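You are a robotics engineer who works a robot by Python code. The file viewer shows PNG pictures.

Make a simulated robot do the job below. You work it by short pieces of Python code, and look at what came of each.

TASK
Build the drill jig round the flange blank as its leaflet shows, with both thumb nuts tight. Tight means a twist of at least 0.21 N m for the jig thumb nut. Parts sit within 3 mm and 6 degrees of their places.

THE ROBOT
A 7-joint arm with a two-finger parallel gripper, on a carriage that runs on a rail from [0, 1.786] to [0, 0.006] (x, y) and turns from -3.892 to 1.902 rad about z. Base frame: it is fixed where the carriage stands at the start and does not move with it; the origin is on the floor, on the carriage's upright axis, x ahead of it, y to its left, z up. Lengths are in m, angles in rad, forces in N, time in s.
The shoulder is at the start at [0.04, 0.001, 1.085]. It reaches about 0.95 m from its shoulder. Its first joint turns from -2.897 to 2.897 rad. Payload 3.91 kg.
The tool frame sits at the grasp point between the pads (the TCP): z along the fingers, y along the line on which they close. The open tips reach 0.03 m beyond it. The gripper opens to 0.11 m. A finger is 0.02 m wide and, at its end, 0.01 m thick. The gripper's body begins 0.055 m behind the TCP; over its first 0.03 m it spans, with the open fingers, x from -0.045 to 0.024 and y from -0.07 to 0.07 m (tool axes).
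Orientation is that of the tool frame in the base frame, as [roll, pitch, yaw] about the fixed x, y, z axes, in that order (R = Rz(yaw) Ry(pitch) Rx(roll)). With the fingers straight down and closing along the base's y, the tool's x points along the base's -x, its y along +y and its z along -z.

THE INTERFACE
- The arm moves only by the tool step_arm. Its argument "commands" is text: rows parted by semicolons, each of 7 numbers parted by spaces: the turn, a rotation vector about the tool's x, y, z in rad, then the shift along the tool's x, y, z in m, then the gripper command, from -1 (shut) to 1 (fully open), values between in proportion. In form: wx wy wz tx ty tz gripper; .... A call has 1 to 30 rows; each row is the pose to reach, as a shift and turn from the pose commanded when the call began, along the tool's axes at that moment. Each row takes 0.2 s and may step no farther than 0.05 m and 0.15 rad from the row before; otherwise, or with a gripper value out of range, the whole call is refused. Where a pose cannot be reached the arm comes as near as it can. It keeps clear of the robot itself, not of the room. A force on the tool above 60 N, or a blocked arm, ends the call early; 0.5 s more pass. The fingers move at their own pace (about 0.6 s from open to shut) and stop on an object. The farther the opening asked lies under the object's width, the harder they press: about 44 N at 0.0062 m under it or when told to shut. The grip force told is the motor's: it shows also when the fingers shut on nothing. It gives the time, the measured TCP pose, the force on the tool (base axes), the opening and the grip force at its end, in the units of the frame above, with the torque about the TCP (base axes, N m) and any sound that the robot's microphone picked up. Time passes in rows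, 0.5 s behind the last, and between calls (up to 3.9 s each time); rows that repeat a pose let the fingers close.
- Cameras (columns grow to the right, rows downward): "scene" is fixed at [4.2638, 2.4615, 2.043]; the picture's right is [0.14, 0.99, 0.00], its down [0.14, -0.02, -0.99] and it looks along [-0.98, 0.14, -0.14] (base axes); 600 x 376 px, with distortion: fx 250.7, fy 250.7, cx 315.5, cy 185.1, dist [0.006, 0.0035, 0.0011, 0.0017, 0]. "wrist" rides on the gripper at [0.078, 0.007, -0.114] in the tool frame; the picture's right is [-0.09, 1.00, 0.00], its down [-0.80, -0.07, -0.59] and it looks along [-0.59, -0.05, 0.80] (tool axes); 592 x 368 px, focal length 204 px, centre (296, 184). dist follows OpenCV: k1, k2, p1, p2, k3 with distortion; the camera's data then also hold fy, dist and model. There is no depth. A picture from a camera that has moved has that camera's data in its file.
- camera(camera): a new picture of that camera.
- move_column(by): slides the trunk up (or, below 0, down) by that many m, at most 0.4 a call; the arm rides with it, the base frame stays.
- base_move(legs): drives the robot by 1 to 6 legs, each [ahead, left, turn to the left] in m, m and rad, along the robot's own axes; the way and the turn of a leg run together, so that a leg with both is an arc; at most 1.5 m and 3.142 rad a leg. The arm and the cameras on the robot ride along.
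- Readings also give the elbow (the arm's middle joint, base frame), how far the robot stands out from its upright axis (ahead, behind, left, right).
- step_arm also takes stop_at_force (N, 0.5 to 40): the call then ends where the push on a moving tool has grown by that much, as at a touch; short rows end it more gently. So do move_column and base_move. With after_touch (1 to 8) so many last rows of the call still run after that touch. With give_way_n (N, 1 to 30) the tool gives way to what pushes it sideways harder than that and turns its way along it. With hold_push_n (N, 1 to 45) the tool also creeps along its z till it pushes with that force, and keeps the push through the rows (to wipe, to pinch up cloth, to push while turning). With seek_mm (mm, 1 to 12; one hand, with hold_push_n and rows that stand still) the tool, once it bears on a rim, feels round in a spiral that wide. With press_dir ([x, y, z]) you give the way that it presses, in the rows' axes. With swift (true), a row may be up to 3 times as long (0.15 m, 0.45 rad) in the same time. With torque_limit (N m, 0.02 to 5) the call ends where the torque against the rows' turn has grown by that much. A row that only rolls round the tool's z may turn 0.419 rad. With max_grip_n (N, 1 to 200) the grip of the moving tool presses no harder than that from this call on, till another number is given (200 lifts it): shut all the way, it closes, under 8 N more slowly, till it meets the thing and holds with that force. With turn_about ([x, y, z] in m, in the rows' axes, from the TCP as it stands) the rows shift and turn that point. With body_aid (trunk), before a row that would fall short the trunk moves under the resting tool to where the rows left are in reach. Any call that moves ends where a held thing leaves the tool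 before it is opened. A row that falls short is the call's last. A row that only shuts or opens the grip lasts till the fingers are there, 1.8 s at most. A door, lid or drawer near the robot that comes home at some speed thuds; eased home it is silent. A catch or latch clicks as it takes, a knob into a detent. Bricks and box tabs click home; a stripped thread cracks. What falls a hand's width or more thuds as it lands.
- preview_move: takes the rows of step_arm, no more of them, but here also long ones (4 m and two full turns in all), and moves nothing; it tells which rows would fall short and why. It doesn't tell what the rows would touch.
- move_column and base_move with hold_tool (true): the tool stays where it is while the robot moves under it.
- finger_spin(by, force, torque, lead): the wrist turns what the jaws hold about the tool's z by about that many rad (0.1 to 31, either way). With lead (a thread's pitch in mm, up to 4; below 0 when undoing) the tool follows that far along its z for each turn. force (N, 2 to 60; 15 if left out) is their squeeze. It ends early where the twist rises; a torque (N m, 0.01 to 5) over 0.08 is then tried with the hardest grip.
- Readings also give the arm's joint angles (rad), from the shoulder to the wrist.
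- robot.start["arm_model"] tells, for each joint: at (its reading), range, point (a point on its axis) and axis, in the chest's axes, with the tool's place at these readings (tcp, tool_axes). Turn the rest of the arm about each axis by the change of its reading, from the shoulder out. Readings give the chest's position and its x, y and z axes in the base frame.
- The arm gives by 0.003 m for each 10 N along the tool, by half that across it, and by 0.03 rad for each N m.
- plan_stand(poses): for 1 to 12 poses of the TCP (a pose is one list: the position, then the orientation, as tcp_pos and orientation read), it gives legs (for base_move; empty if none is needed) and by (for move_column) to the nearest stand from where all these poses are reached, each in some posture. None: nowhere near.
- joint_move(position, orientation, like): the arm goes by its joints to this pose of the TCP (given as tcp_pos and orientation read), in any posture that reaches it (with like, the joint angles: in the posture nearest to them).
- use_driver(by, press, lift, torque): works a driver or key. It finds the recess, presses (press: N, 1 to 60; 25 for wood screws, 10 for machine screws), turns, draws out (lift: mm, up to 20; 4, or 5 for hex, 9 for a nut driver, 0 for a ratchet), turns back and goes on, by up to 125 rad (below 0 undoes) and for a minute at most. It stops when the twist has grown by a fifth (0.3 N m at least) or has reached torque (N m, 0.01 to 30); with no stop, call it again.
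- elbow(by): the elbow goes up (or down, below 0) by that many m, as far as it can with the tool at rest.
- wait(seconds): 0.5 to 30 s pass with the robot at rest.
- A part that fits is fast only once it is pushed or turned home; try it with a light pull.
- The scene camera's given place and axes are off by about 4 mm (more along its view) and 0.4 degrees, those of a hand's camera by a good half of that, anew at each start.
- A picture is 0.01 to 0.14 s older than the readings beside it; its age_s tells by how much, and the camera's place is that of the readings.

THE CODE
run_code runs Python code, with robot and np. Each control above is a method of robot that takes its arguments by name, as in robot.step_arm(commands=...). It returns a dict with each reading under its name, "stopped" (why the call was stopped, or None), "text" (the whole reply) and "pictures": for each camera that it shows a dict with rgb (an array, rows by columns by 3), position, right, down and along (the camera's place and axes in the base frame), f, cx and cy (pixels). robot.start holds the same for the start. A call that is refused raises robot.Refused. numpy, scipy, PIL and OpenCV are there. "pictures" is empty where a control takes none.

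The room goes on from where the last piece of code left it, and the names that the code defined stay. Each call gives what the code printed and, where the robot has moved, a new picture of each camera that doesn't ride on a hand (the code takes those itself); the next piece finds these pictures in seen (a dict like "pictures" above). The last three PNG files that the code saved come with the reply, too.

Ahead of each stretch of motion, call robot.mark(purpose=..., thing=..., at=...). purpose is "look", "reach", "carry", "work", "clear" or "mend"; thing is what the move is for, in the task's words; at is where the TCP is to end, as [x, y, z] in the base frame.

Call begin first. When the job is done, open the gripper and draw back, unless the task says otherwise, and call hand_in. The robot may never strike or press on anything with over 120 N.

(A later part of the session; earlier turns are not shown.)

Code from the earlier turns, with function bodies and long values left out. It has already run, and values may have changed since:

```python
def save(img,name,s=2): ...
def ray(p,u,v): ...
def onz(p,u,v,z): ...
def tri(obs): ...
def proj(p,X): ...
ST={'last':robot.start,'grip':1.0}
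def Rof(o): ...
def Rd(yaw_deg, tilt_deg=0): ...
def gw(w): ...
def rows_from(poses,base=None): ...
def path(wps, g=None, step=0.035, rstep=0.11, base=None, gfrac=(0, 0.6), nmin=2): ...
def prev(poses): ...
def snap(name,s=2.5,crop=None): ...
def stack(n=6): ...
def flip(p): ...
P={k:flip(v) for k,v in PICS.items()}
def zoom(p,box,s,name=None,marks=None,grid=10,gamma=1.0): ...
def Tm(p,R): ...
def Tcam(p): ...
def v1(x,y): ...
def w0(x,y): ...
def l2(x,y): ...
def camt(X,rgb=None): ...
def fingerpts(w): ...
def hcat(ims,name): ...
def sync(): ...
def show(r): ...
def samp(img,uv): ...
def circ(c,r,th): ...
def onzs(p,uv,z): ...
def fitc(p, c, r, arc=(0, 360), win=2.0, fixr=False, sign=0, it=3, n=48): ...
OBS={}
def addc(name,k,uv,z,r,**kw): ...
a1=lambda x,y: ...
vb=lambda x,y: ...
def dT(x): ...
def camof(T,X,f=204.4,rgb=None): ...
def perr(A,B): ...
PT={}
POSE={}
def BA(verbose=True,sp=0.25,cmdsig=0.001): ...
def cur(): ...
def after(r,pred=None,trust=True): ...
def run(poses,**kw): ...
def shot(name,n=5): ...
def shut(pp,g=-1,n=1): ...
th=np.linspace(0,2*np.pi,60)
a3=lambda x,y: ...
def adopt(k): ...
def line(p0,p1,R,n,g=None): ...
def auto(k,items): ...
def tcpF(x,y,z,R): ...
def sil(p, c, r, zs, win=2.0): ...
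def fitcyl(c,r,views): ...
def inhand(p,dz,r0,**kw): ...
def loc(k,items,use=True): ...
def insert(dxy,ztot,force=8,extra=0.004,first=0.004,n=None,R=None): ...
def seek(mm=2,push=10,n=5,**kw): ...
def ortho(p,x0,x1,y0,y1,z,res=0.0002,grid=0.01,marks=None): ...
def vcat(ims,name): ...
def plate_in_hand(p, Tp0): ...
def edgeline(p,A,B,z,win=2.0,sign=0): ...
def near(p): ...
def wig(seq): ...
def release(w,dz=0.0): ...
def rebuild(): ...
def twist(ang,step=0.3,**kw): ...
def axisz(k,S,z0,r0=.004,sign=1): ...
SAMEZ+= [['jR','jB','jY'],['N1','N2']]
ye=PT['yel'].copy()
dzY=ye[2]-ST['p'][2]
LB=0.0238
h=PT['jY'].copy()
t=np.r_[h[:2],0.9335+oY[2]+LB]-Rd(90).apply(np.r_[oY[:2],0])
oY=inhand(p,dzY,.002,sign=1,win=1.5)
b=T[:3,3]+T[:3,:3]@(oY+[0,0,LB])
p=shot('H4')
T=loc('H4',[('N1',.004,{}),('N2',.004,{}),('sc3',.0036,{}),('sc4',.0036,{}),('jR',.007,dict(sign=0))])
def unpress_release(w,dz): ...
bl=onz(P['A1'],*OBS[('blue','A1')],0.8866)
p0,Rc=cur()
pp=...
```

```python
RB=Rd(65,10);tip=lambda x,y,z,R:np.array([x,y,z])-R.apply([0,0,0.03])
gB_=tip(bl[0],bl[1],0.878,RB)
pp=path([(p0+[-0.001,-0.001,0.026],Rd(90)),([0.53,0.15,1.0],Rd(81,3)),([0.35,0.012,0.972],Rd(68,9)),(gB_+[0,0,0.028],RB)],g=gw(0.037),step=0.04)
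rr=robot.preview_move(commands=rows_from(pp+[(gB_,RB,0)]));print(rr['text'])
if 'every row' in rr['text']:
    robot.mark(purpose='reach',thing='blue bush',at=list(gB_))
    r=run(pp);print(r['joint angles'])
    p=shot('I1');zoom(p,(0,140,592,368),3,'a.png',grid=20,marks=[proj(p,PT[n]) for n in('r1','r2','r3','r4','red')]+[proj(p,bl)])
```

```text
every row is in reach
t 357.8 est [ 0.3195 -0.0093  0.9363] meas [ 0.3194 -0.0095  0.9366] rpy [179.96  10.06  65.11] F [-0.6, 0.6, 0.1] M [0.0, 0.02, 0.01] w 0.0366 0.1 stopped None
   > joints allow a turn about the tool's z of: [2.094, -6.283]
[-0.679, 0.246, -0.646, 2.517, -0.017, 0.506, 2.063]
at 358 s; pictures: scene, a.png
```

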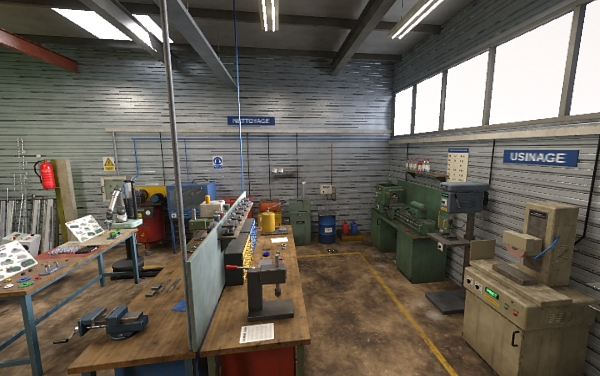

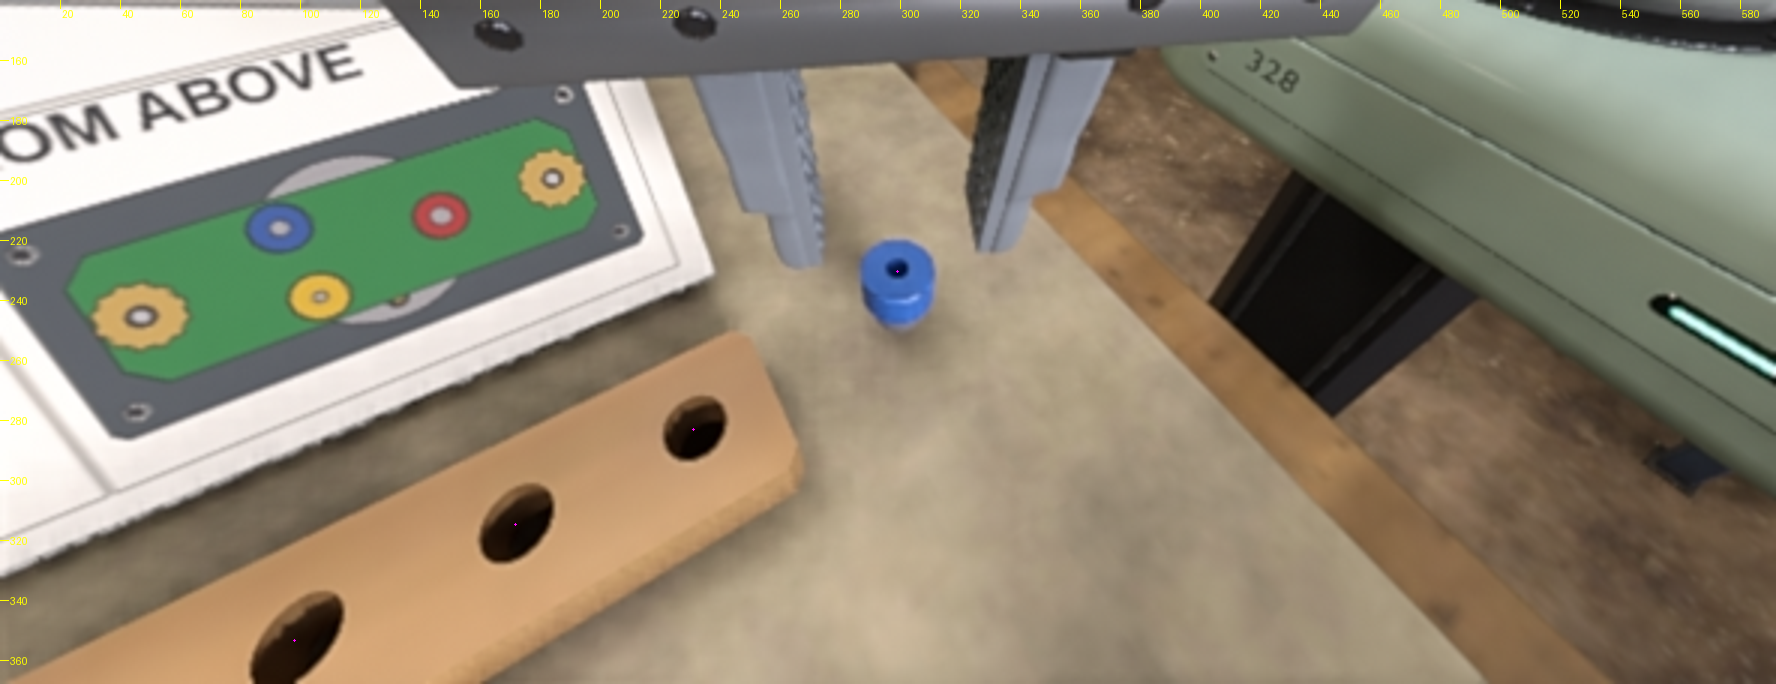

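```python
RK=[('r2',.0072,{}),('r3',.0072,{}),('r4',.0072,{})]
auto('I1',RK+[('blue',.003,{})]);SAMEZ.append(['blue','red','yel'])
rebuild();print(POSE['I1'][:3,3],PT['blue'],PT['red'],PT['jB'],PT['jR'])
adopt('I1');bl=PT['blue'].copy();gB_=tip(bl[0],bl[1],0.878,RB)
r=run(shut(path([(gB_,RB)],step=0.015)))
p=shot('I2');T=loc('I2',RK);oB_=inhand(p,bl[2]-ST['p'][2],.003,sign=1,win=1.5)
upB=T[:3,:3].T@np.array([0,0,1.0])
zoom(p,(230,150,370,270),8,'a.png',gamma=0.9,marks=[proj(p,circ(bl,.003,th))])
```

```text
r2 I1 [ 0.4596 -0.0046  0.8787] 15.0 px [ 99.47 352.68] from [ 98.2 353.6] 0.21
r3 I1 [ 0.4197 -0.0046  0.8787] 15.0 px [172.4  313.93] from [171.7 314.7] 0.11
r4 I1 [ 0.3798 -0.0047  0.8787] 14.9 px [231.64 282.3 ] from [231.2 283. ] 0.12
blue I1 [ 0.3175 -0.0138  0.8875] 6.1 px [299.06 229.44] from [298.3 230.9] 0.11
X [ 0.0739  0.0086 -0.1107] rot [ 0.0005  0.0012 -0.0021] pad [0.0009 0.0097] rms 0.0834278396862031
bad {}
[ 0.3198 -0.0091  0.9363] [ 0.3175 -0.0141  0.8866] [0.4467 0.1483 0.8866] [0.6188 0.2041 0.9284] [0.5659 0.2206 0.9284]
t 359.2 est [ 0.3198 -0.0093  0.9072] meas [ 0.3199 -0.0092  0.9061] rpy [179.95  10.03  65.11] F [-0.2, 0.5, -0.1] M [0.0, 0.0, 0.0] w 0.0197 43.8 stopped None
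   > joints allow a turn about the tool's z of: [2.094, -6.283]
r2 I2 [ 0.4604 -0.0051  0.8786] 15.2 px [ 58.85 342.9 ] from [ 59.3 343.7] 0.15
r3 I2 [ 0.4202 -0.0052  0.8786] 15.2 px [149.6  298.35] from [149.9 299.3] 0.11
r4 I2 [ 0.3801 -0.0052  0.8786] 15.1 px [220.63 263.55] from [220.9 264.4] 0.1
loc I2 [ 0.05  0.33 -0.45  0.01  0.01 -0.12] [ 0.3198 -0.009   0.9067] res px [-0.  -0.1  0.   0.1  0.   0. ]
in hand [ 3.49  0.2  19.88] 9.43 0.59
at 359 s; pictures: scene, a.png
```

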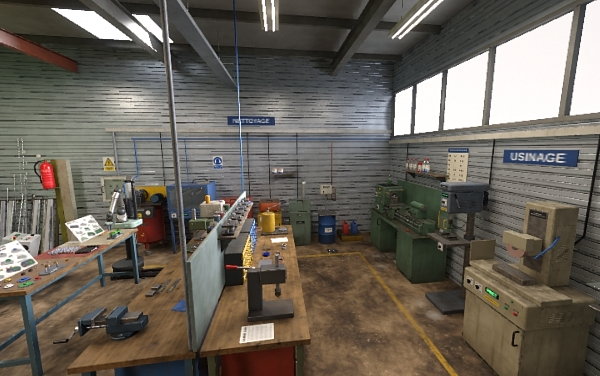

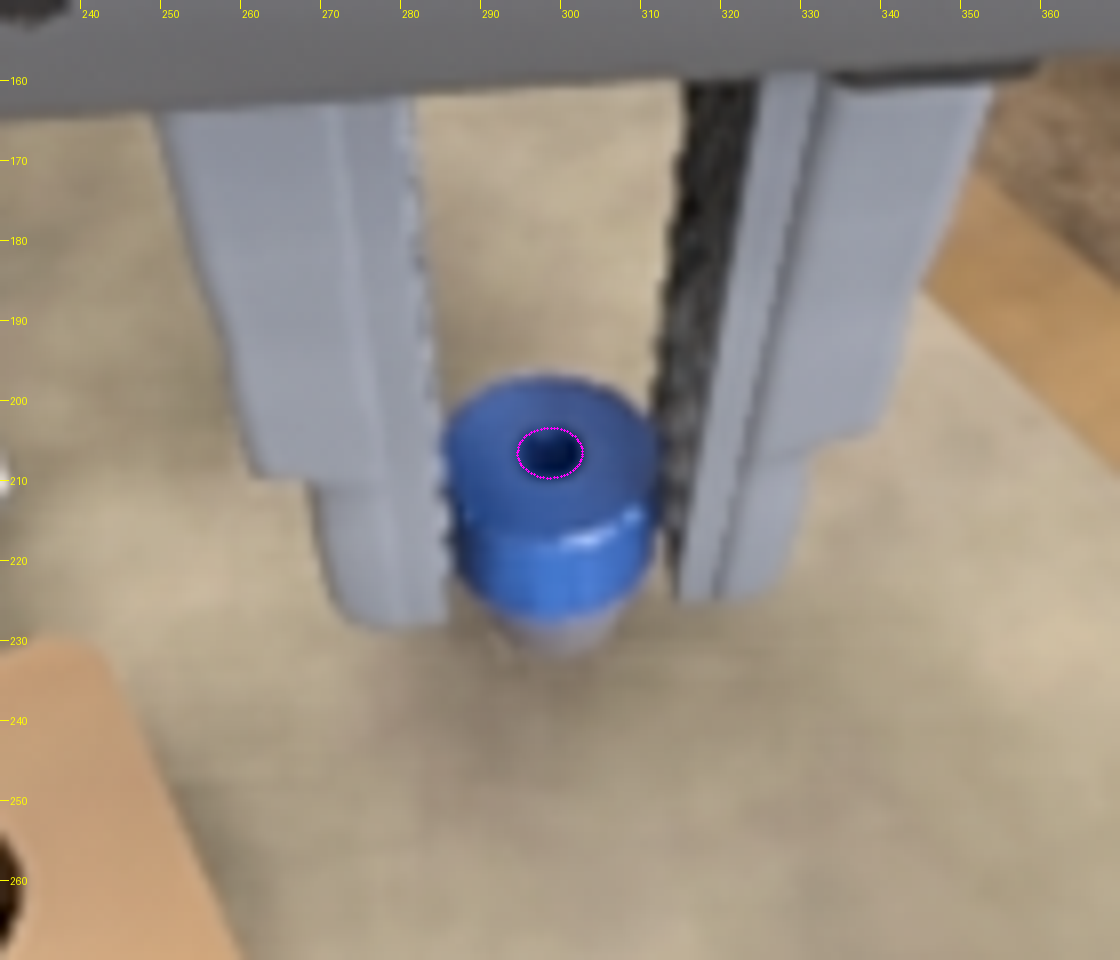

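```python
def inhand2(p,c0,r0,**kw):
    t=p['T'][:3,3];c,r_,px,rms,e=fitc(p,c0,r0,**kw);o=p['T'][:3,:3].T@(c-t);print('in hand',(o*1000).round(2),round(r_*2000,2),round(rms,2));return o
oT=inhand2(P['I2'],bl,.003,sign=1,win=1.5);oBot=oT-upB*LB
h=PT['jB'].copy();t=np.r_[h[:2],0.9335]-RB.apply(oBot);p0,Rc=cur()
robot.mark(purpose='carry',thing='blue bush',at=list(t-[0,0,0.017]))
r=run(path([(p0+[0.002,0.003,0.035],RB),([0.44,0.07,0.99],RB),(t+[-0.018,-0.02,0.016],RB),(t,RB)],step=0.035))
p=shot('I3');PT['Y']=np.r_[PT['jY'][:2],0.94]
T=loc('I3',[('N1',.004,{}),('N2',.004,{}),('sc3',.0036,{}),('jR',.007,dict(sign=0)),('Y',.0022,dict(win=1.5))])
oT=inhand2(p,T[:3,3]+T[:3,:3]@oT,.003,sign=1,win=1.5);b=T[:3,3]+T[:3,:3]@(oT-upB*LB);print(b,h,T[:3,:3]@upB)
zoom(p,(200,150,480,310),6,'a.png',marks=[proj(p,circ(h,.007,th)),proj(p,circ(b,.007,th)[::2])])
```

```text
in hand [-1.97  0.05 20.84] 6.12 0.37
t 362.3 est [0.6206 0.2095 0.9777] meas [0.6203 0.2098 0.9778] rpy [179.97  10.    65.08] F [0.7, 0.0, -0.8] M [0.01, 0.01, 0.02] w 0.0197 44.0 stopped None
   > joints allow a turn about the tool's z of: [1.047, -5.76]
N1 I3 [0.6711 0.2208 0.9453] 8.0 px [240.43 268.16] from [240.2 267.9] 0.13
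N2 I3 [0.5192 0.2208 0.9453] 8.0 px [403.04 184.36] from [403.1 184.2] 0.17
sc3 I3 [0.6891 0.2568 0.8792] 7.4 px [251.28 363.64] from [250.7 363.2] 0.37
jR I3 [0.5661 0.2208 0.9284] 13.8 px [359.76 217.16] from [359.7 216.9] 0.15
Y I3 [0.6187 0.2377 0.94  ] 4.4 px [322.49 254.91] from [322.2 254.4] 0.07
loc I3 [ 0.07 -0.19  0.23 -0.24 -0.15 -0.65] [0.6206 0.2094 0.9779] res px [ 0.   0.2  0.1  0.1 -0.3 -0.1  0.1  0.  -0.  -0.2]
in hand [-2.07  0.14 20.86] 6.11 0.09
[0.6184 0.2042 0.9339] [0.6188 0.2041 0.9284] [-0.0001 -0.0004  1.    ]
at 362 s; pictures: scene, a.png
```

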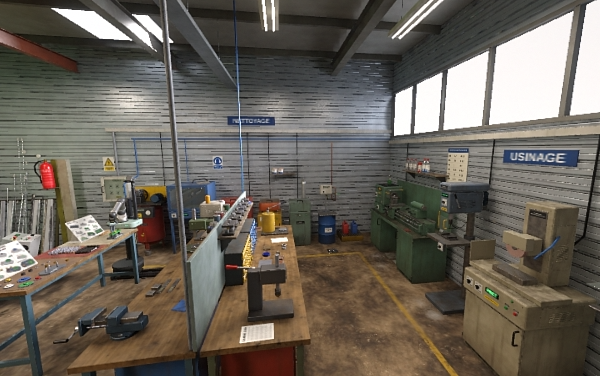

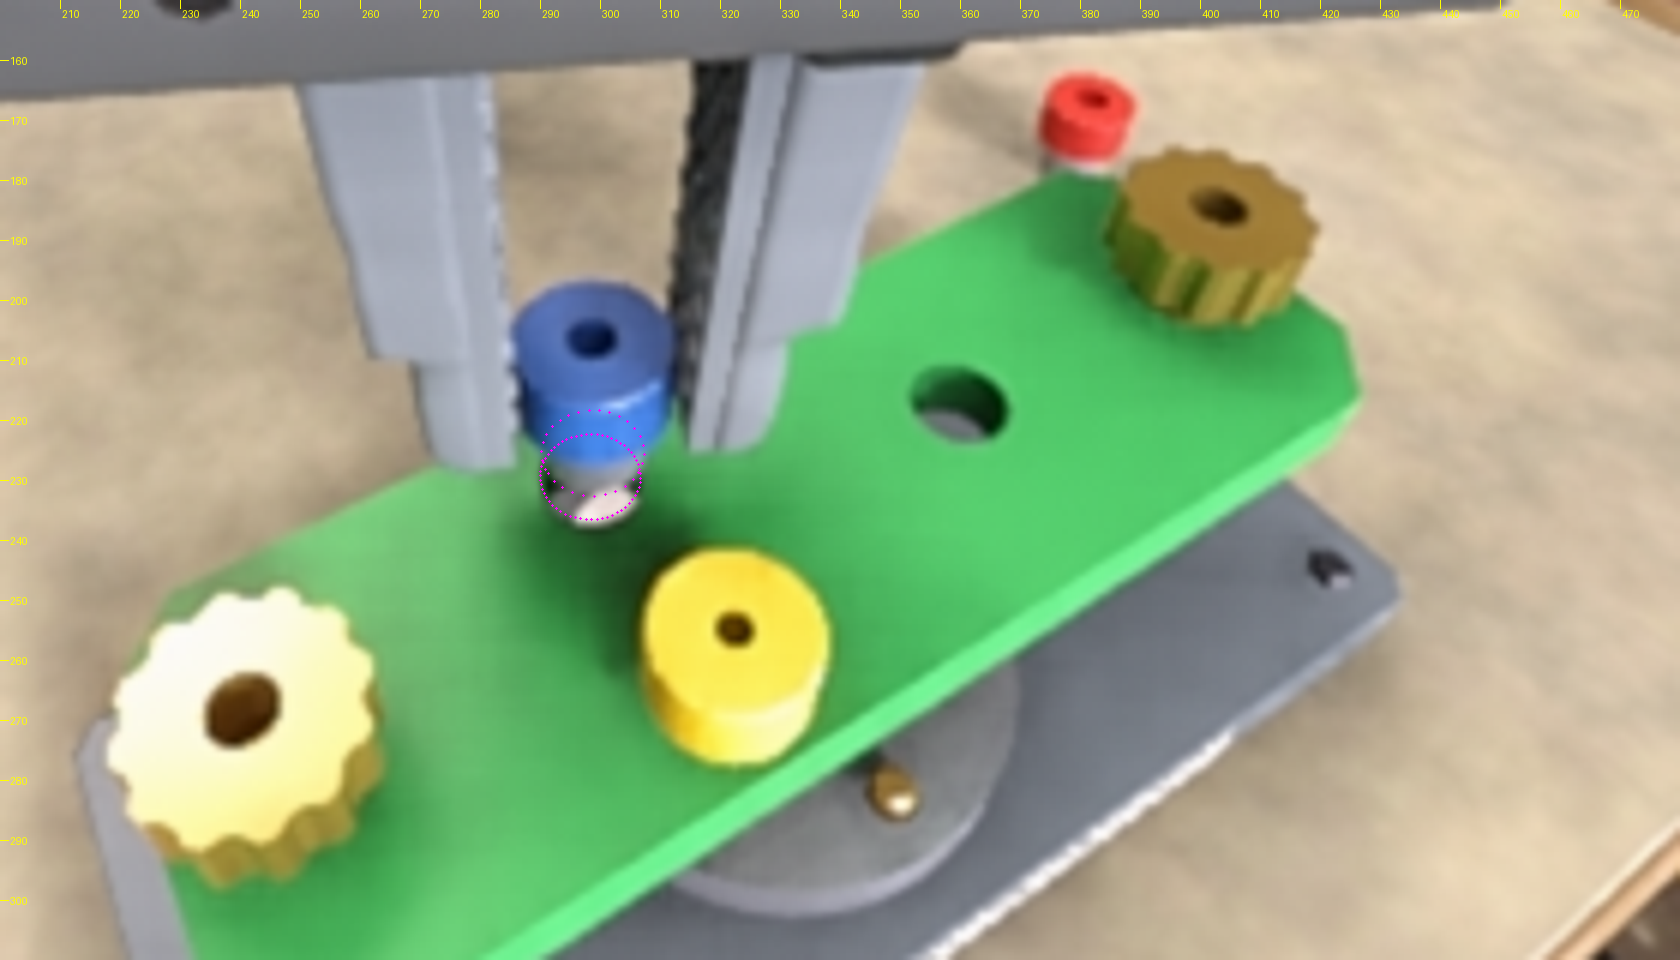

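```python
r=insert(h[:2]-b[:2],b[2]-(0.9284-0.012),force=12,extra=0.007,first=0.002)
p=shot('I4')
T=loc('I4',[('N1',.004,{}),('N2',.004,{}),('jR',.007,dict(sign=0)),('Y',.0022,dict(win=1.5))])
px=axisz('I4',h[:2],(T[:3,3]+T[:3,:3]@oT)[2],r0=.003)
zoom(p,(200,150,480,310),6,'a.png')
```

```text
seat z 0.9603836801142963
t 364.2 est [0.6205 0.2093 0.9605] meas [0.6205 0.2093 0.9605] rpy [-179.99    9.95   65.14] F [-0.1, 0.5, 0.8] M [-0.01, 0.02, 0.0] w 0.0197 43.8 stopped stopped in row 6: the force on the tool changed by as much as was asked; the commanded pose now lies on the row's line, as far along as the tool got
   > joints allow a turn about the tool's z of: [1.047, -5.934]
   > stopped in row 6: the force on the tool changed by as much as was asked; the commanded pose now lies on the row's line, as far along as the tool got
N1 I4 [0.6705 0.221  0.9453] 8.0 px [235.44 255.27] from [234.  255.2] 0.16
N2 I4 [0.5182 0.2211 0.9453] 7.9 px [411.35 169.71] from [410.3 169.8] 0.44
jR I4 [0.5651 0.2208 0.9284] 13.9 px [364.86 204.17] from [364.  204.4] 0.26
Y I4 [0.618  0.2378 0.94  ] 4.4 px [325.62 241.83] from [324.2 241.7] 0.29
loc I4 [ 0.71 -0.45 -0.06  0.05 -0.14 -0.21] [0.6212 0.2089 0.9605] res px [-0.  -0.  -0.   0.   0.2  0.2 -0.1 -0.1]
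I4 z 0.9406 miss mm [ 0.26 -0.15] 6.1 0.09
at 364 s; pictures: scene, a.png
```

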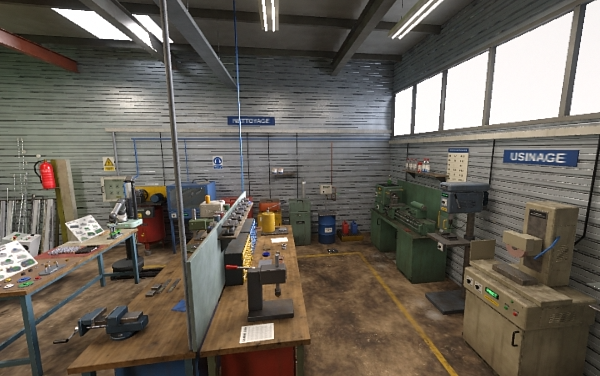

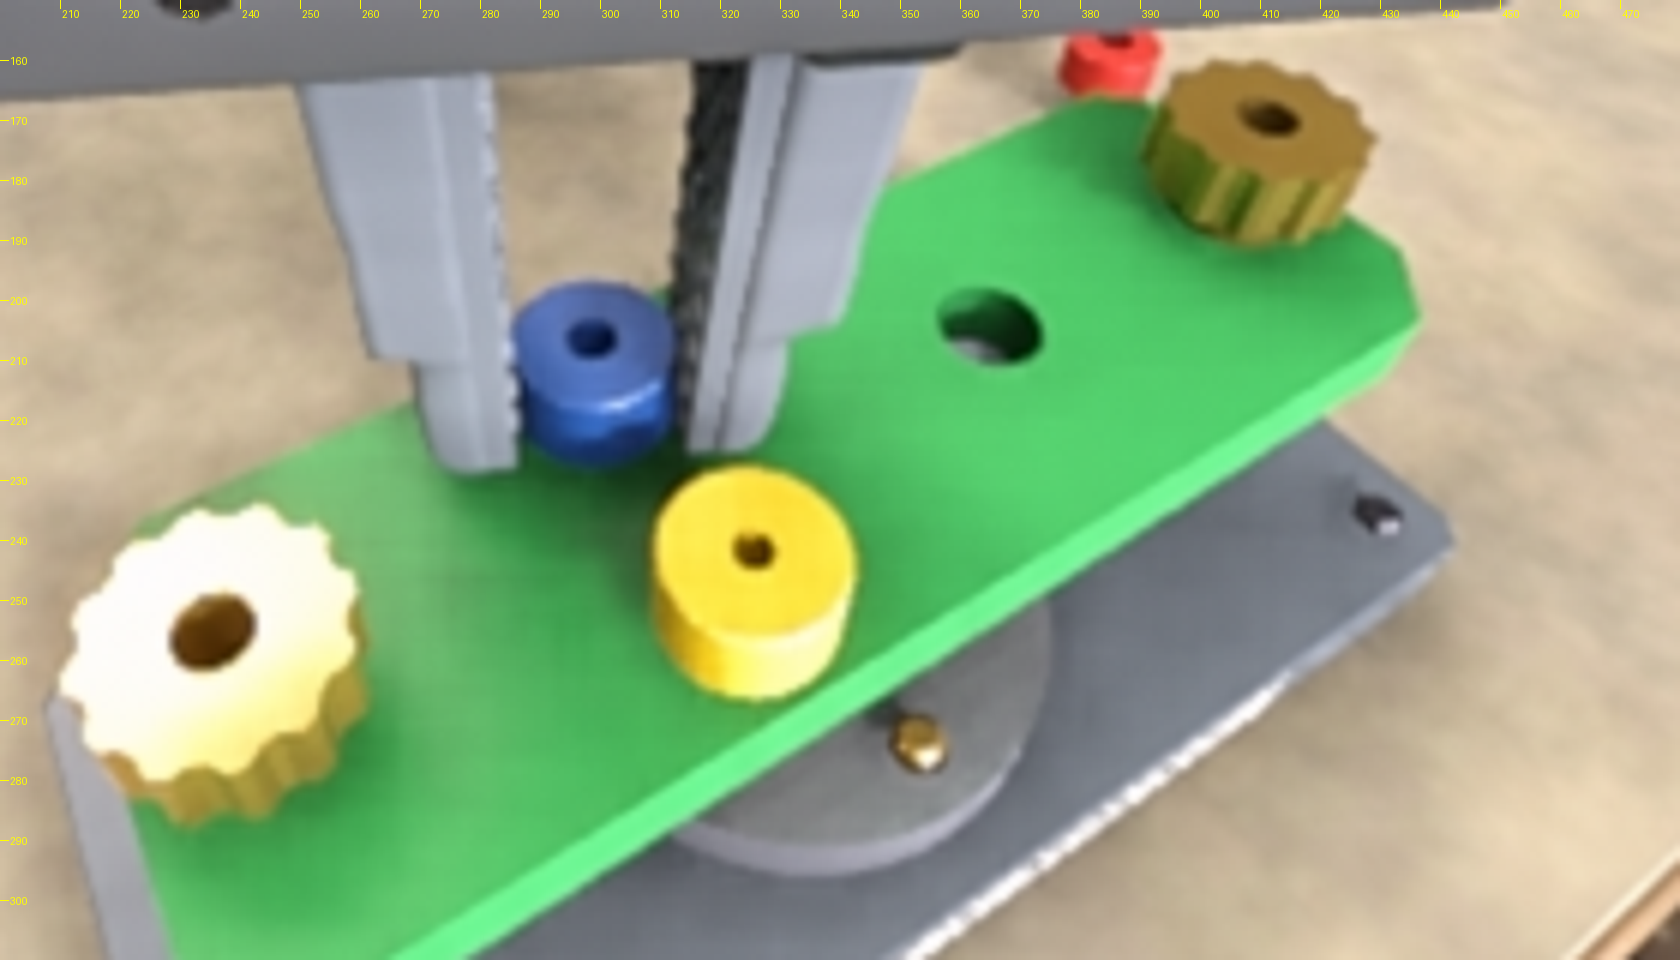

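```python
p0,Rc=cur();rd=PT['red'].copy()
robot.mark(purpose='clear',thing='blue bush',at=list(p0+[0,0,0.03]))
r=run([(p0,Rc,gw(0.031))])
robot.mark(purpose='reach',thing='red bush',at=[rd[0],rd[1],0.907])
r=run(path([(p0+[-0.001,-0.001,0.024],Rd(66,10)),([0.55,0.17,0.992],Rd(77,5)),([0.462,0.149,0.968],Rd(88,1)),([rd[0],rd[1],0.935],Rd(90))],g=gw(0.038),step=0.035,gfrac=(0.3,0.7)))
p=shot('J1');T=loc('J1',[('red',.0037,{}),('N2',.004,dict(win=3)),('sc4',.0036,{}),('jR',.007,dict(sign=0,win=3))])
rd=onz(p,*OBS[('red','J1')],0.8866);print(rd)
zoom(p,(0,140,450,368),4,'a.png',grid=20,marks=[proj(p,PT[n]) for n in('N2','jR','red')])
```

```text
t 364.8 est [0.621  0.2089 0.9605] meas [0.6205 0.2092 0.9605] rpy [-179.99    9.95   65.14] F [-0.7, -0.4, -0.3] M [0.0, 0.01, 0.0] w 0.0308 0.1 stopped None
   > mean force: [0.26, -0.12, 0.3]
   > joints allow a turn about the tool's z of: [1.047, -5.934]
t 366.9 est [0.4464 0.1476 0.9354] meas [0.4462 0.1473 0.9355] rpy [179.79   0.25  89.64] F [-1.3, 0.9, -0.1] M [0.0, 0.0, 0.04] w 0.0375 0.1 stopped None
   > joints allow a turn about the tool's z of: [2.094, -5.934]
red J1 [0.4472 0.1473 0.8866] 7.9 px [297.87 225.25] from [298.6 226.3] 0.1
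N2 J1 [0.5204 0.22   0.9453] 8.6 px [126.93 349.36] from [129.8 351.3] 0.26
jR J1 [0.5675 0.2201 0.9284] 14.6 px [ 40.85 360.43] from [ 44.  361.3] 0.65
loc J1 [-0.55  0.57 -1.08 -0.33  0.21 -0.31] [0.4458 0.1482 0.9343] res px [-0.  -0.   0.   0.4  0.  -0.3]
[0.4467 0.1483 0.8866]
at 367 s; pictures: scene, a.png
```

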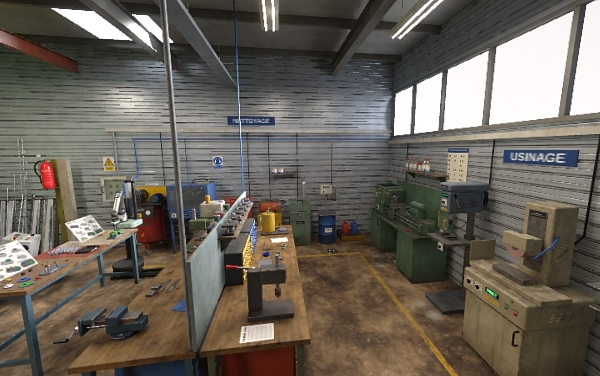

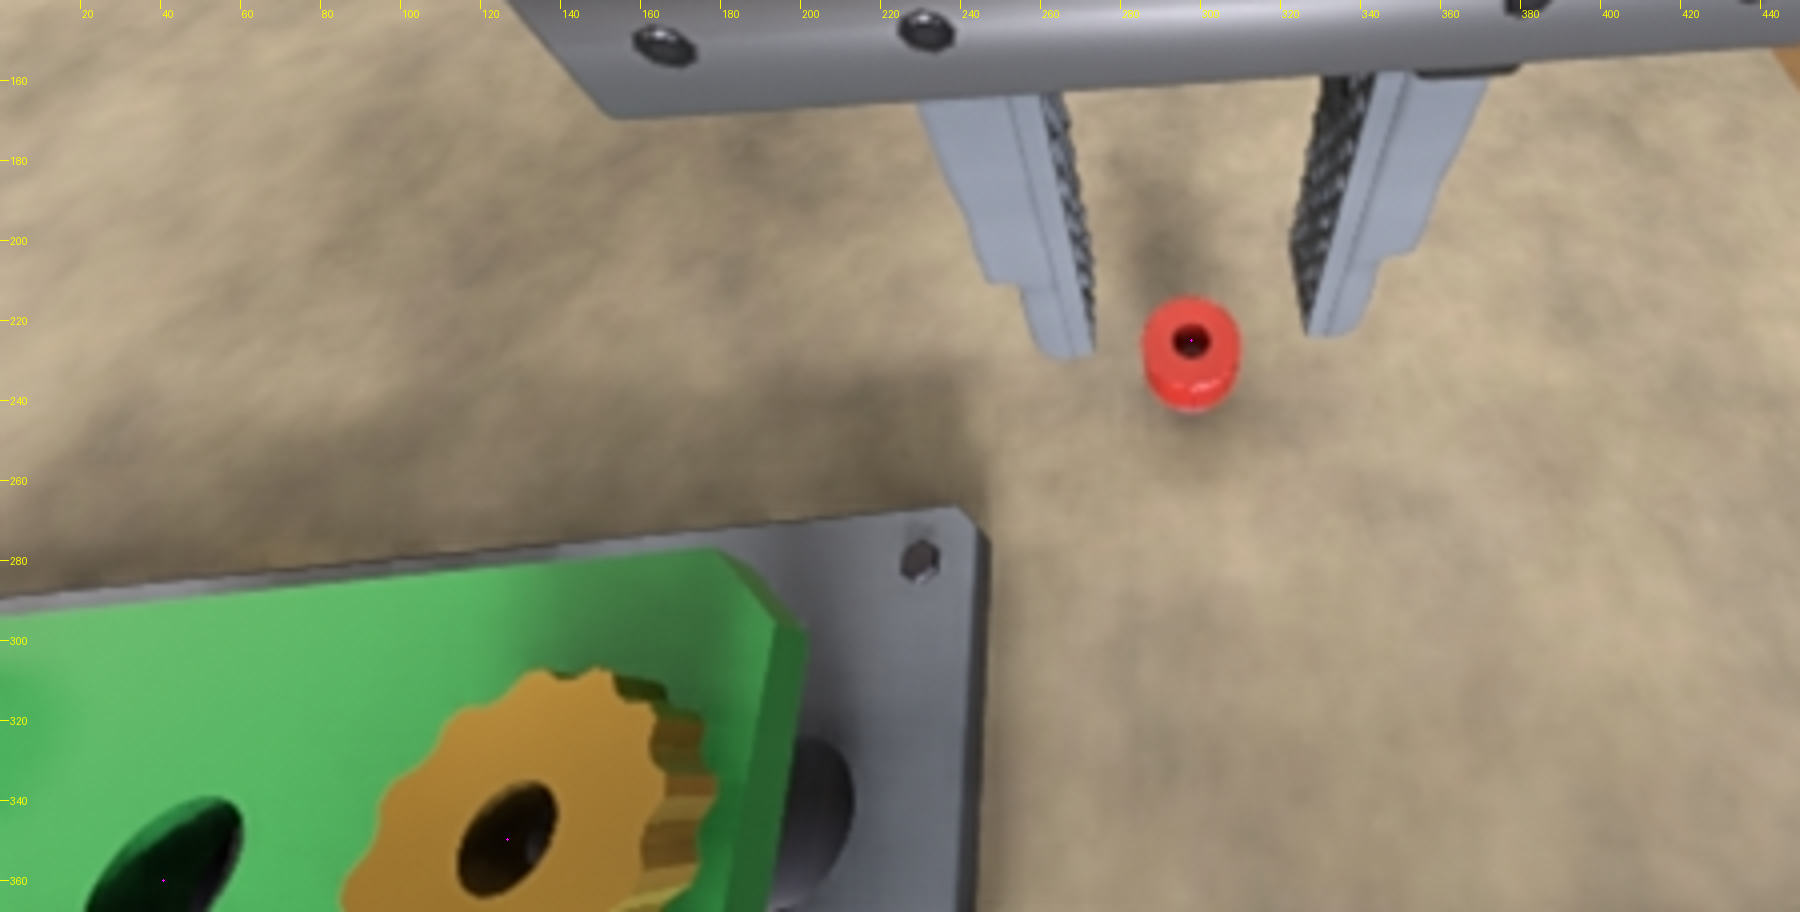

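```python
r=run(shut(path([([rd[0],rd[1],0.907],Rd(90))],step=0.015)))
p=shot('J2');T=loc('J2',[('N2',.004,dict(win=3)),('sc2',.0036,{})])
oT=inhand2(p,rd,.0038,sign=1,win=2);upR=T[:3,:3].T@np.array([0,0,1.0])
assert 0.018<r['width']<0.021
h=PT['jR'].copy();t=np.r_[h[:2],0.9335]-Rd(90).apply(oT-upR*LB);p0,Rc=cur()
robot.mark(purpose='carry',thing='red bush',at=list(t-[0,0,0.017]))
r=run(path([(p0+[0.002,0,0.04],Rd(90)),([0.49,0.158,1.0],Rd(90)),(t+[-0.008,-0.018,0.018],Rd(90)),(t,Rd(90))],step=0.03))
p=shot('J3');PT['B']=np.r_[PT['jB'][:2],0.9402]
T=loc('J3',[('N1',.004,{}),('N2',.004,{}),('sc3',.0036,{}),('sc4',.0036,{}),('Y',.0022,dict(win=1.5)),('B',.003,dict(win=1.5))])
oT=inhand2(p,T[:3,3]+T[:3,:3]@oT,.0038,sign=1,win=1.5);b=T[:3,3]+T[:3,:3]@(oT-upR*LB);print(b,h,T[:3,:3]@upR)
zoom(p,(130,150,410,310),6,'a.png',marks=[proj(p,circ(h,.007,th)),proj(p,circ(b,.007,th)[::2])])
```

```text
t 368.3 est [0.4468 0.1482 0.9071] meas [0.4468 0.1479 0.9074] rpy [179.72  -0.17  90.06] F [-0.1, -0.4, 1.0] M [0.0, 0.02, -0.04] w 0.0196 44.0 stopped None
   > joints allow a turn about the tool's z of: [2.094, -5.934]
N2 J2 [0.5189 0.2209 0.9453] 8.6 px [ 64.55 354.42] from [ 64.3 353.3] 0.3
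sc2 J2 [0.5011 0.1846 0.8792] 7.0 px [220.49 270.12] from [220.2 270.1] 0.54
loc J2 [ 0.26 -0.21 -0.12  0.34  0.06 -0.17] [0.447 0.148 0.907] res px [-0.  -0.1  0.   0.2]
in hand [ 0.42  0.07 20.37] 7.88 0.12
t 370.6 est [0.5671 0.2202 0.9777] meas [0.5679 0.2202 0.9778] rpy [-179.77    0.13   90.07] F [-0.4, -0.4, -0.7] M [0.0, 0.02, 0.01] w 0.0196 44.2 stopped None
   > joints allow a turn about the tool's z of: [1.745, -5.585]
N1 J3 [0.6712 0.2197 0.9453] 8.0 px [161.13 225.98] from [160.7 227.1] 0.12
N2 J3 [0.5194 0.22   0.9453] 8.1 px [358.63 211.62] from [359.3 212.4] 0.1
sc3 J3 [0.6894 0.2553 0.8792] 6.9 px [166.72 295.37] from [166.5 296.6] 0.53
sc4 J3 [0.5016 0.2558 0.8792] 7.1 px [369.66 277.23] from [370.4 277.9] 0.41
Y J3 [0.619  0.2367 0.94  ] 4.4 px [230.73 244.92] from [231.1 245.7] 0.07
B J3 [0.6191 0.2029 0.9402] 5.9 px [234.79 205.36] from [235.1 206.5] 0.11
loc J3 [-0.28  0.87  0.26  0.13 -0.08  0.87] [0.5668 0.2211 0.978 ] res px [-0.2  0.1 -0.   0.  -0.1  0.1  0.  -0.2  0.2 -0.3  0.1  0.4]
in hand [ 0.37  0.06 20.37] 7.86 0.11
[0.5666 0.2213 0.9338] [0.5659 0.2206 0.9284] [0.0086 0.0055 0.9999]
at 371 s; pictures: scene, a.png
```

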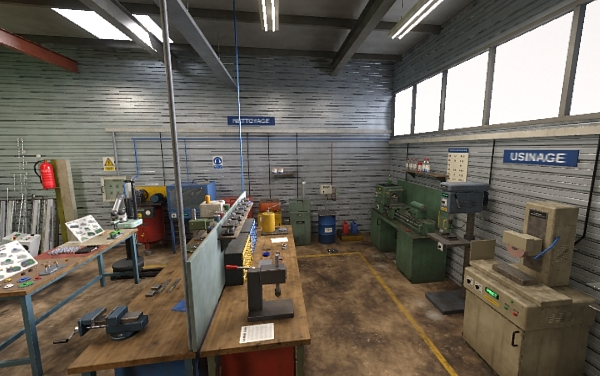

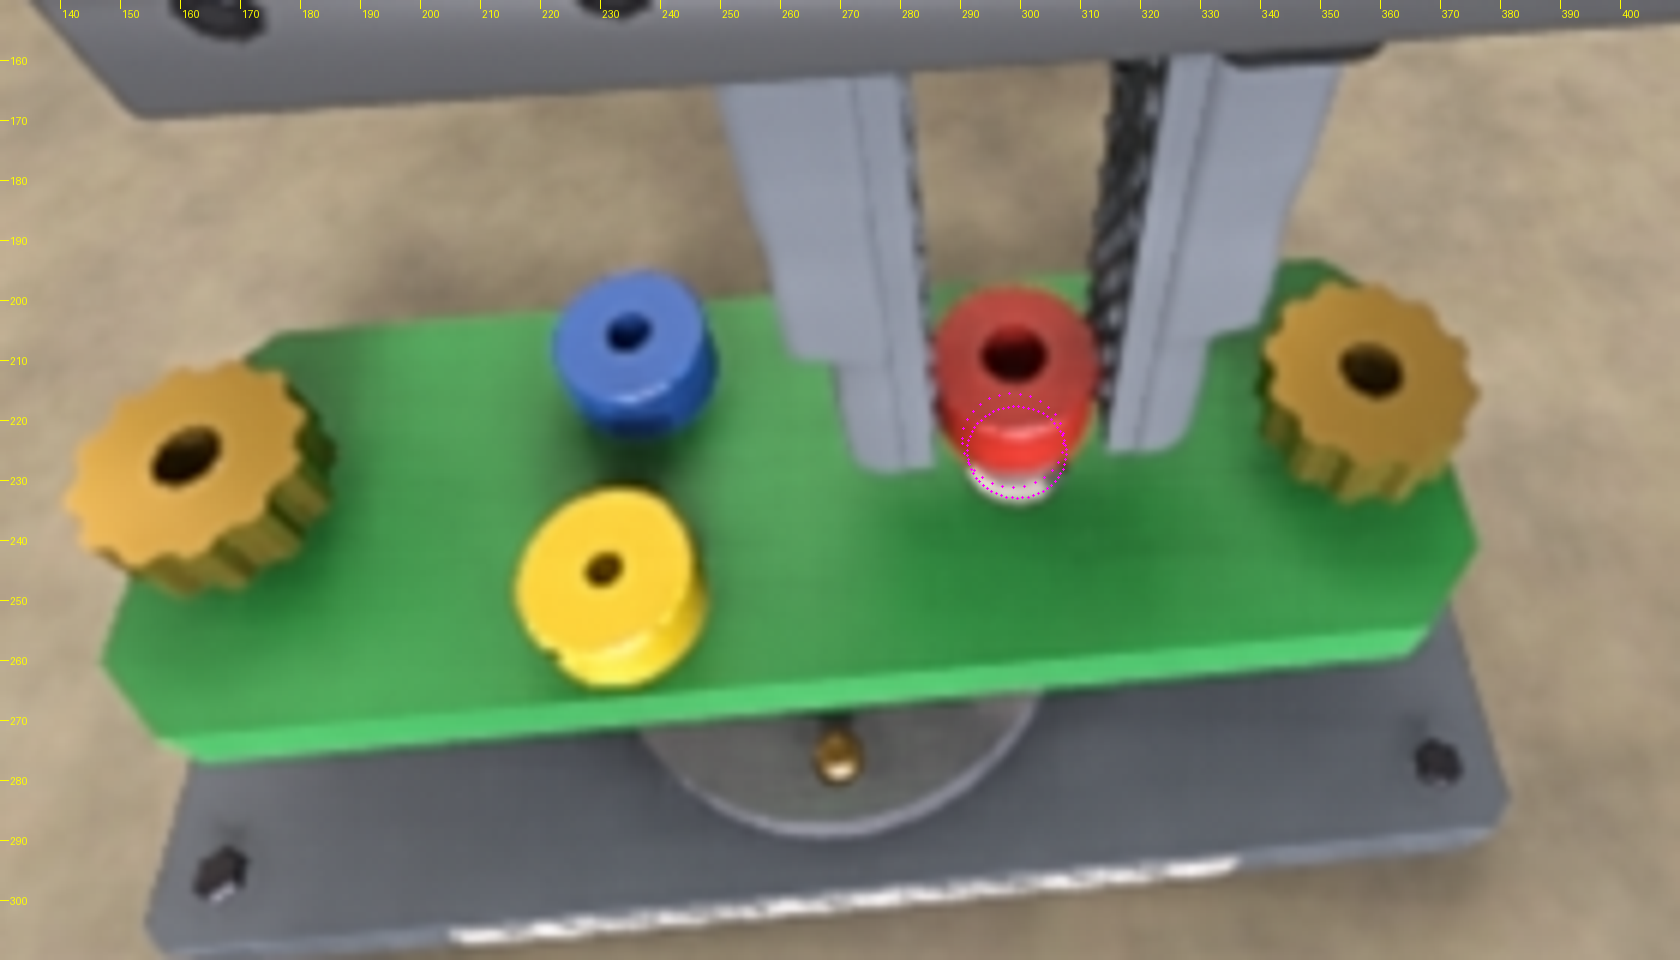

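```python
r=insert([-0.0006,-0.00055],b[2]-(0.9284-0.012),force=12,extra=0.007,first=0.002)
p=shot('J4')
T=loc('J4',[('N1',.004,{}),('N2',.004,{}),('sc4',.0036,{}),('Y',.0022,dict(win=1.5)),('B',.003,dict(win=1.5))])
px=axisz('J4',h[:2],(T[:3,3]+T[:3,:3]@oT)[2],r0=.0038)
zoom(p,(130,150,410,310),6,'a.png')
```

```text
seat z 0.9605688596100511
t 372.5 est [0.5671 0.2199 0.9609] meas [0.5671 0.2199 0.9609] rpy [-179.77    0.     90.18] F [-2.0, 0.8, 0.2] M [0.01, 0.06, 0.02] w 0.0196 43.9 stopped stopped in row 6: the force on the tool changed by as much as was asked; the commanded pose now lies on the row's line, as far along as the tool got
   > joints allow a turn about the tool's z of: [1.745, -5.585]
   > stopped in row 6: the force on the tool changed by as much as was asked; the commanded pose now lies on the row's line, as far along as the tool got
N1 J4 [0.6717 0.2204 0.9453] 8.1 px [147.13 216.46] from [147.7 216.6] 0.16
N2 J4 [0.5199 0.2203 0.9453] 8.2 px [364.03 201.22] from [365.3 201.6] 0.14
sc4 J4 [0.5019 0.2559 0.8792] 6.8 px [374.93 273.37] from [375.9 273.9] 0.44
Y J4 [0.6195 0.2373 0.94  ] 4.3 px [223.46 237.16] from [224.7 237.1] 0.09
B J4 [0.6197 0.2036 0.9402] 6.0 px [228.78 195.09] from [229.9 195.5] 0.1
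loc J4 [-0.8   0.36  0.14  0.17 -0.33 -0.31] [0.5663 0.2203 0.9611] res px [-0.3 -0.1 -0.   0.1 -0.   0.1  0.2 -0.4  0.2  0.2]
J4 z 0.9404 miss mm [ 0.34 -0.04] 7.8 0.1
at 372 s; pictures: scene, a.png
```

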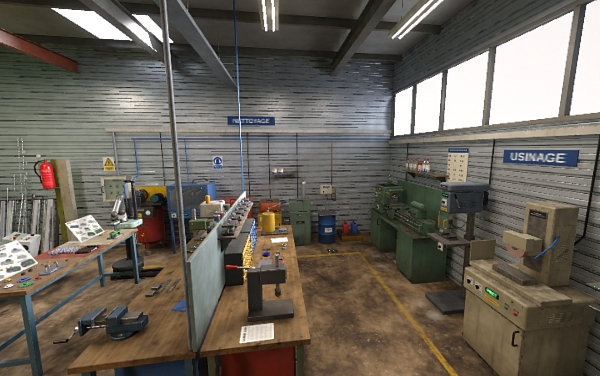

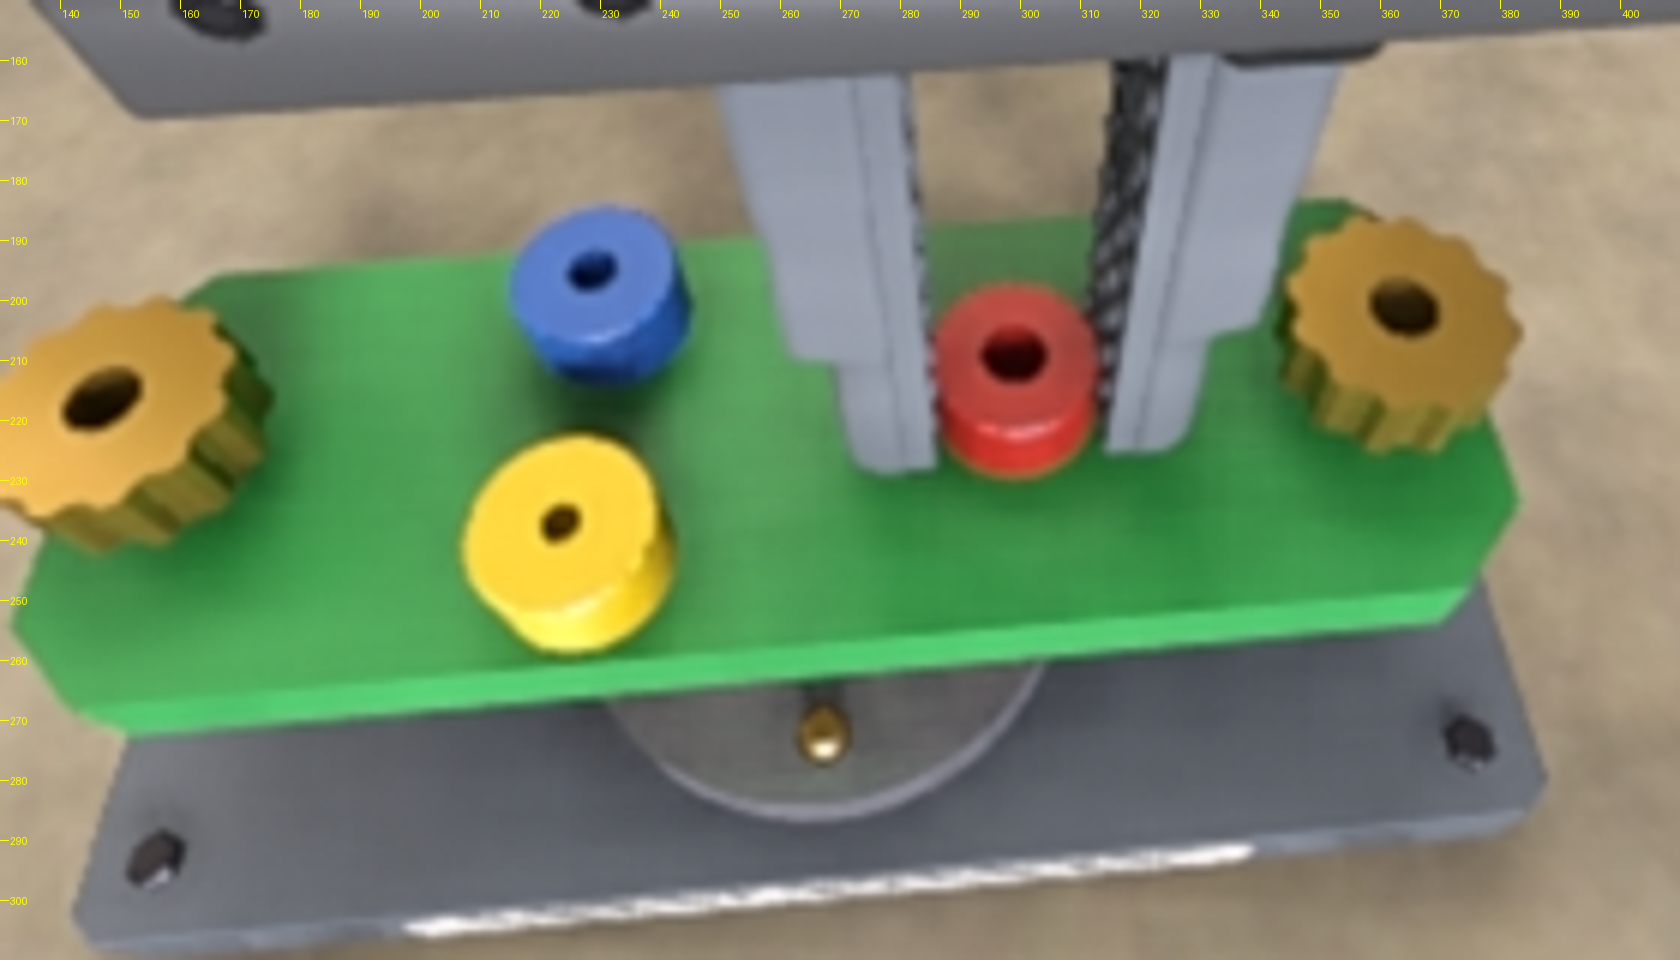

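```python
p0,Rc=cur()
robot.mark(purpose='clear',thing='drill jig',at=[0.59,0.27,1.07])
r=run([(p0,Rc,gw(0.029))])
r=run(path([(p0+[0,0.001,0.03],Rd(90)),([0.59,0.27,1.07],Rd(93,12))],g=1.0,step=0.03,gfrac=(0.45,0.95)))
p=shot('K1');PT['R']=np.r_[PT['jR'][:2],0.9403]
T=loc('K1',[('N1',.004,{}),('N2',.004,{}),('sc3',.0036,{}),('sc4',.0036,{})])
for n,r0 in(('Y',.0022),('B',.003),('R',.0038),('N1',.004),('N2',.004)):
    print(n,end=' ');axisz('K1',PT[n][:2],PT[n][2],r0=r0)
zoom(p,(0,140,592,368),3,'a.png',grid=0);zoom(p,(190,190,400,320),8,'b.png',grid=0)
```

```text
t 373.2 est [0.5665 0.2202 0.9609] meas [0.5675 0.2195 0.9604] rpy [-179.77    0.     90.18] F [0.0, 1.0, 0.3] M [-0.01, -0.04, 0.02] w 0.0286 0.1 stopped None
   > mean force: [-0.21, -0.01, 0.19]
   > joints allow a turn about the tool's z of: [1.745, -5.585]
t 374.8 est [0.59   0.2698 1.0694] meas [0.59   0.2696 1.069 ] rpy [-179.68   12.15   92.93] F [0.2, 0.0, 0.1] M [-0.01, 0.0, 0.02] w 0.11 0.0 stopped None
   > joints allow a turn about the tool's z of: [1.396, -5.411]
N1 K1 [0.6711 0.2199 0.9453] 7.2 px [231.79 239.75] from [231.6 240.2] 0.1
N2 K1 [0.5191 0.2199 0.9453] 7.4 px [354.72 235.26] from [354.9 235.8] 0.06
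sc3 K1 [0.689  0.2556 0.8792] 6.9 px [223.71 292.51] from [223.4 293.1] 0.18
sc4 K1 [0.5014 0.2558 0.8792] 6.9 px [365.96 286.84] from [366.3 287.3] 0.2
loc K1 [ 0.01  0.77  0.2   0.16 -0.04  0.04] [0.59   0.2705 1.0696] res px [ 0.  -0.   0.   0.1 -0.2  0.   0.1 -0.1]
Y K1 z 0.94 miss mm [0.18 0.03] 4.2 0.07
B K1 z 0.9408 miss mm [0.05 0.01] 5.3 0.14
R K1 z 0.9404 miss mm [ 0.38 -0.07] 7.2 0.11
N1 K1 z 0.9453 miss mm [0.02 0.01] 7.2 0.09
N2 K1 z 0.9454 miss mm [ 0.05 -0.03] 7.4 0.06
at 375 s; pictures: scene, a.png, b.png
```

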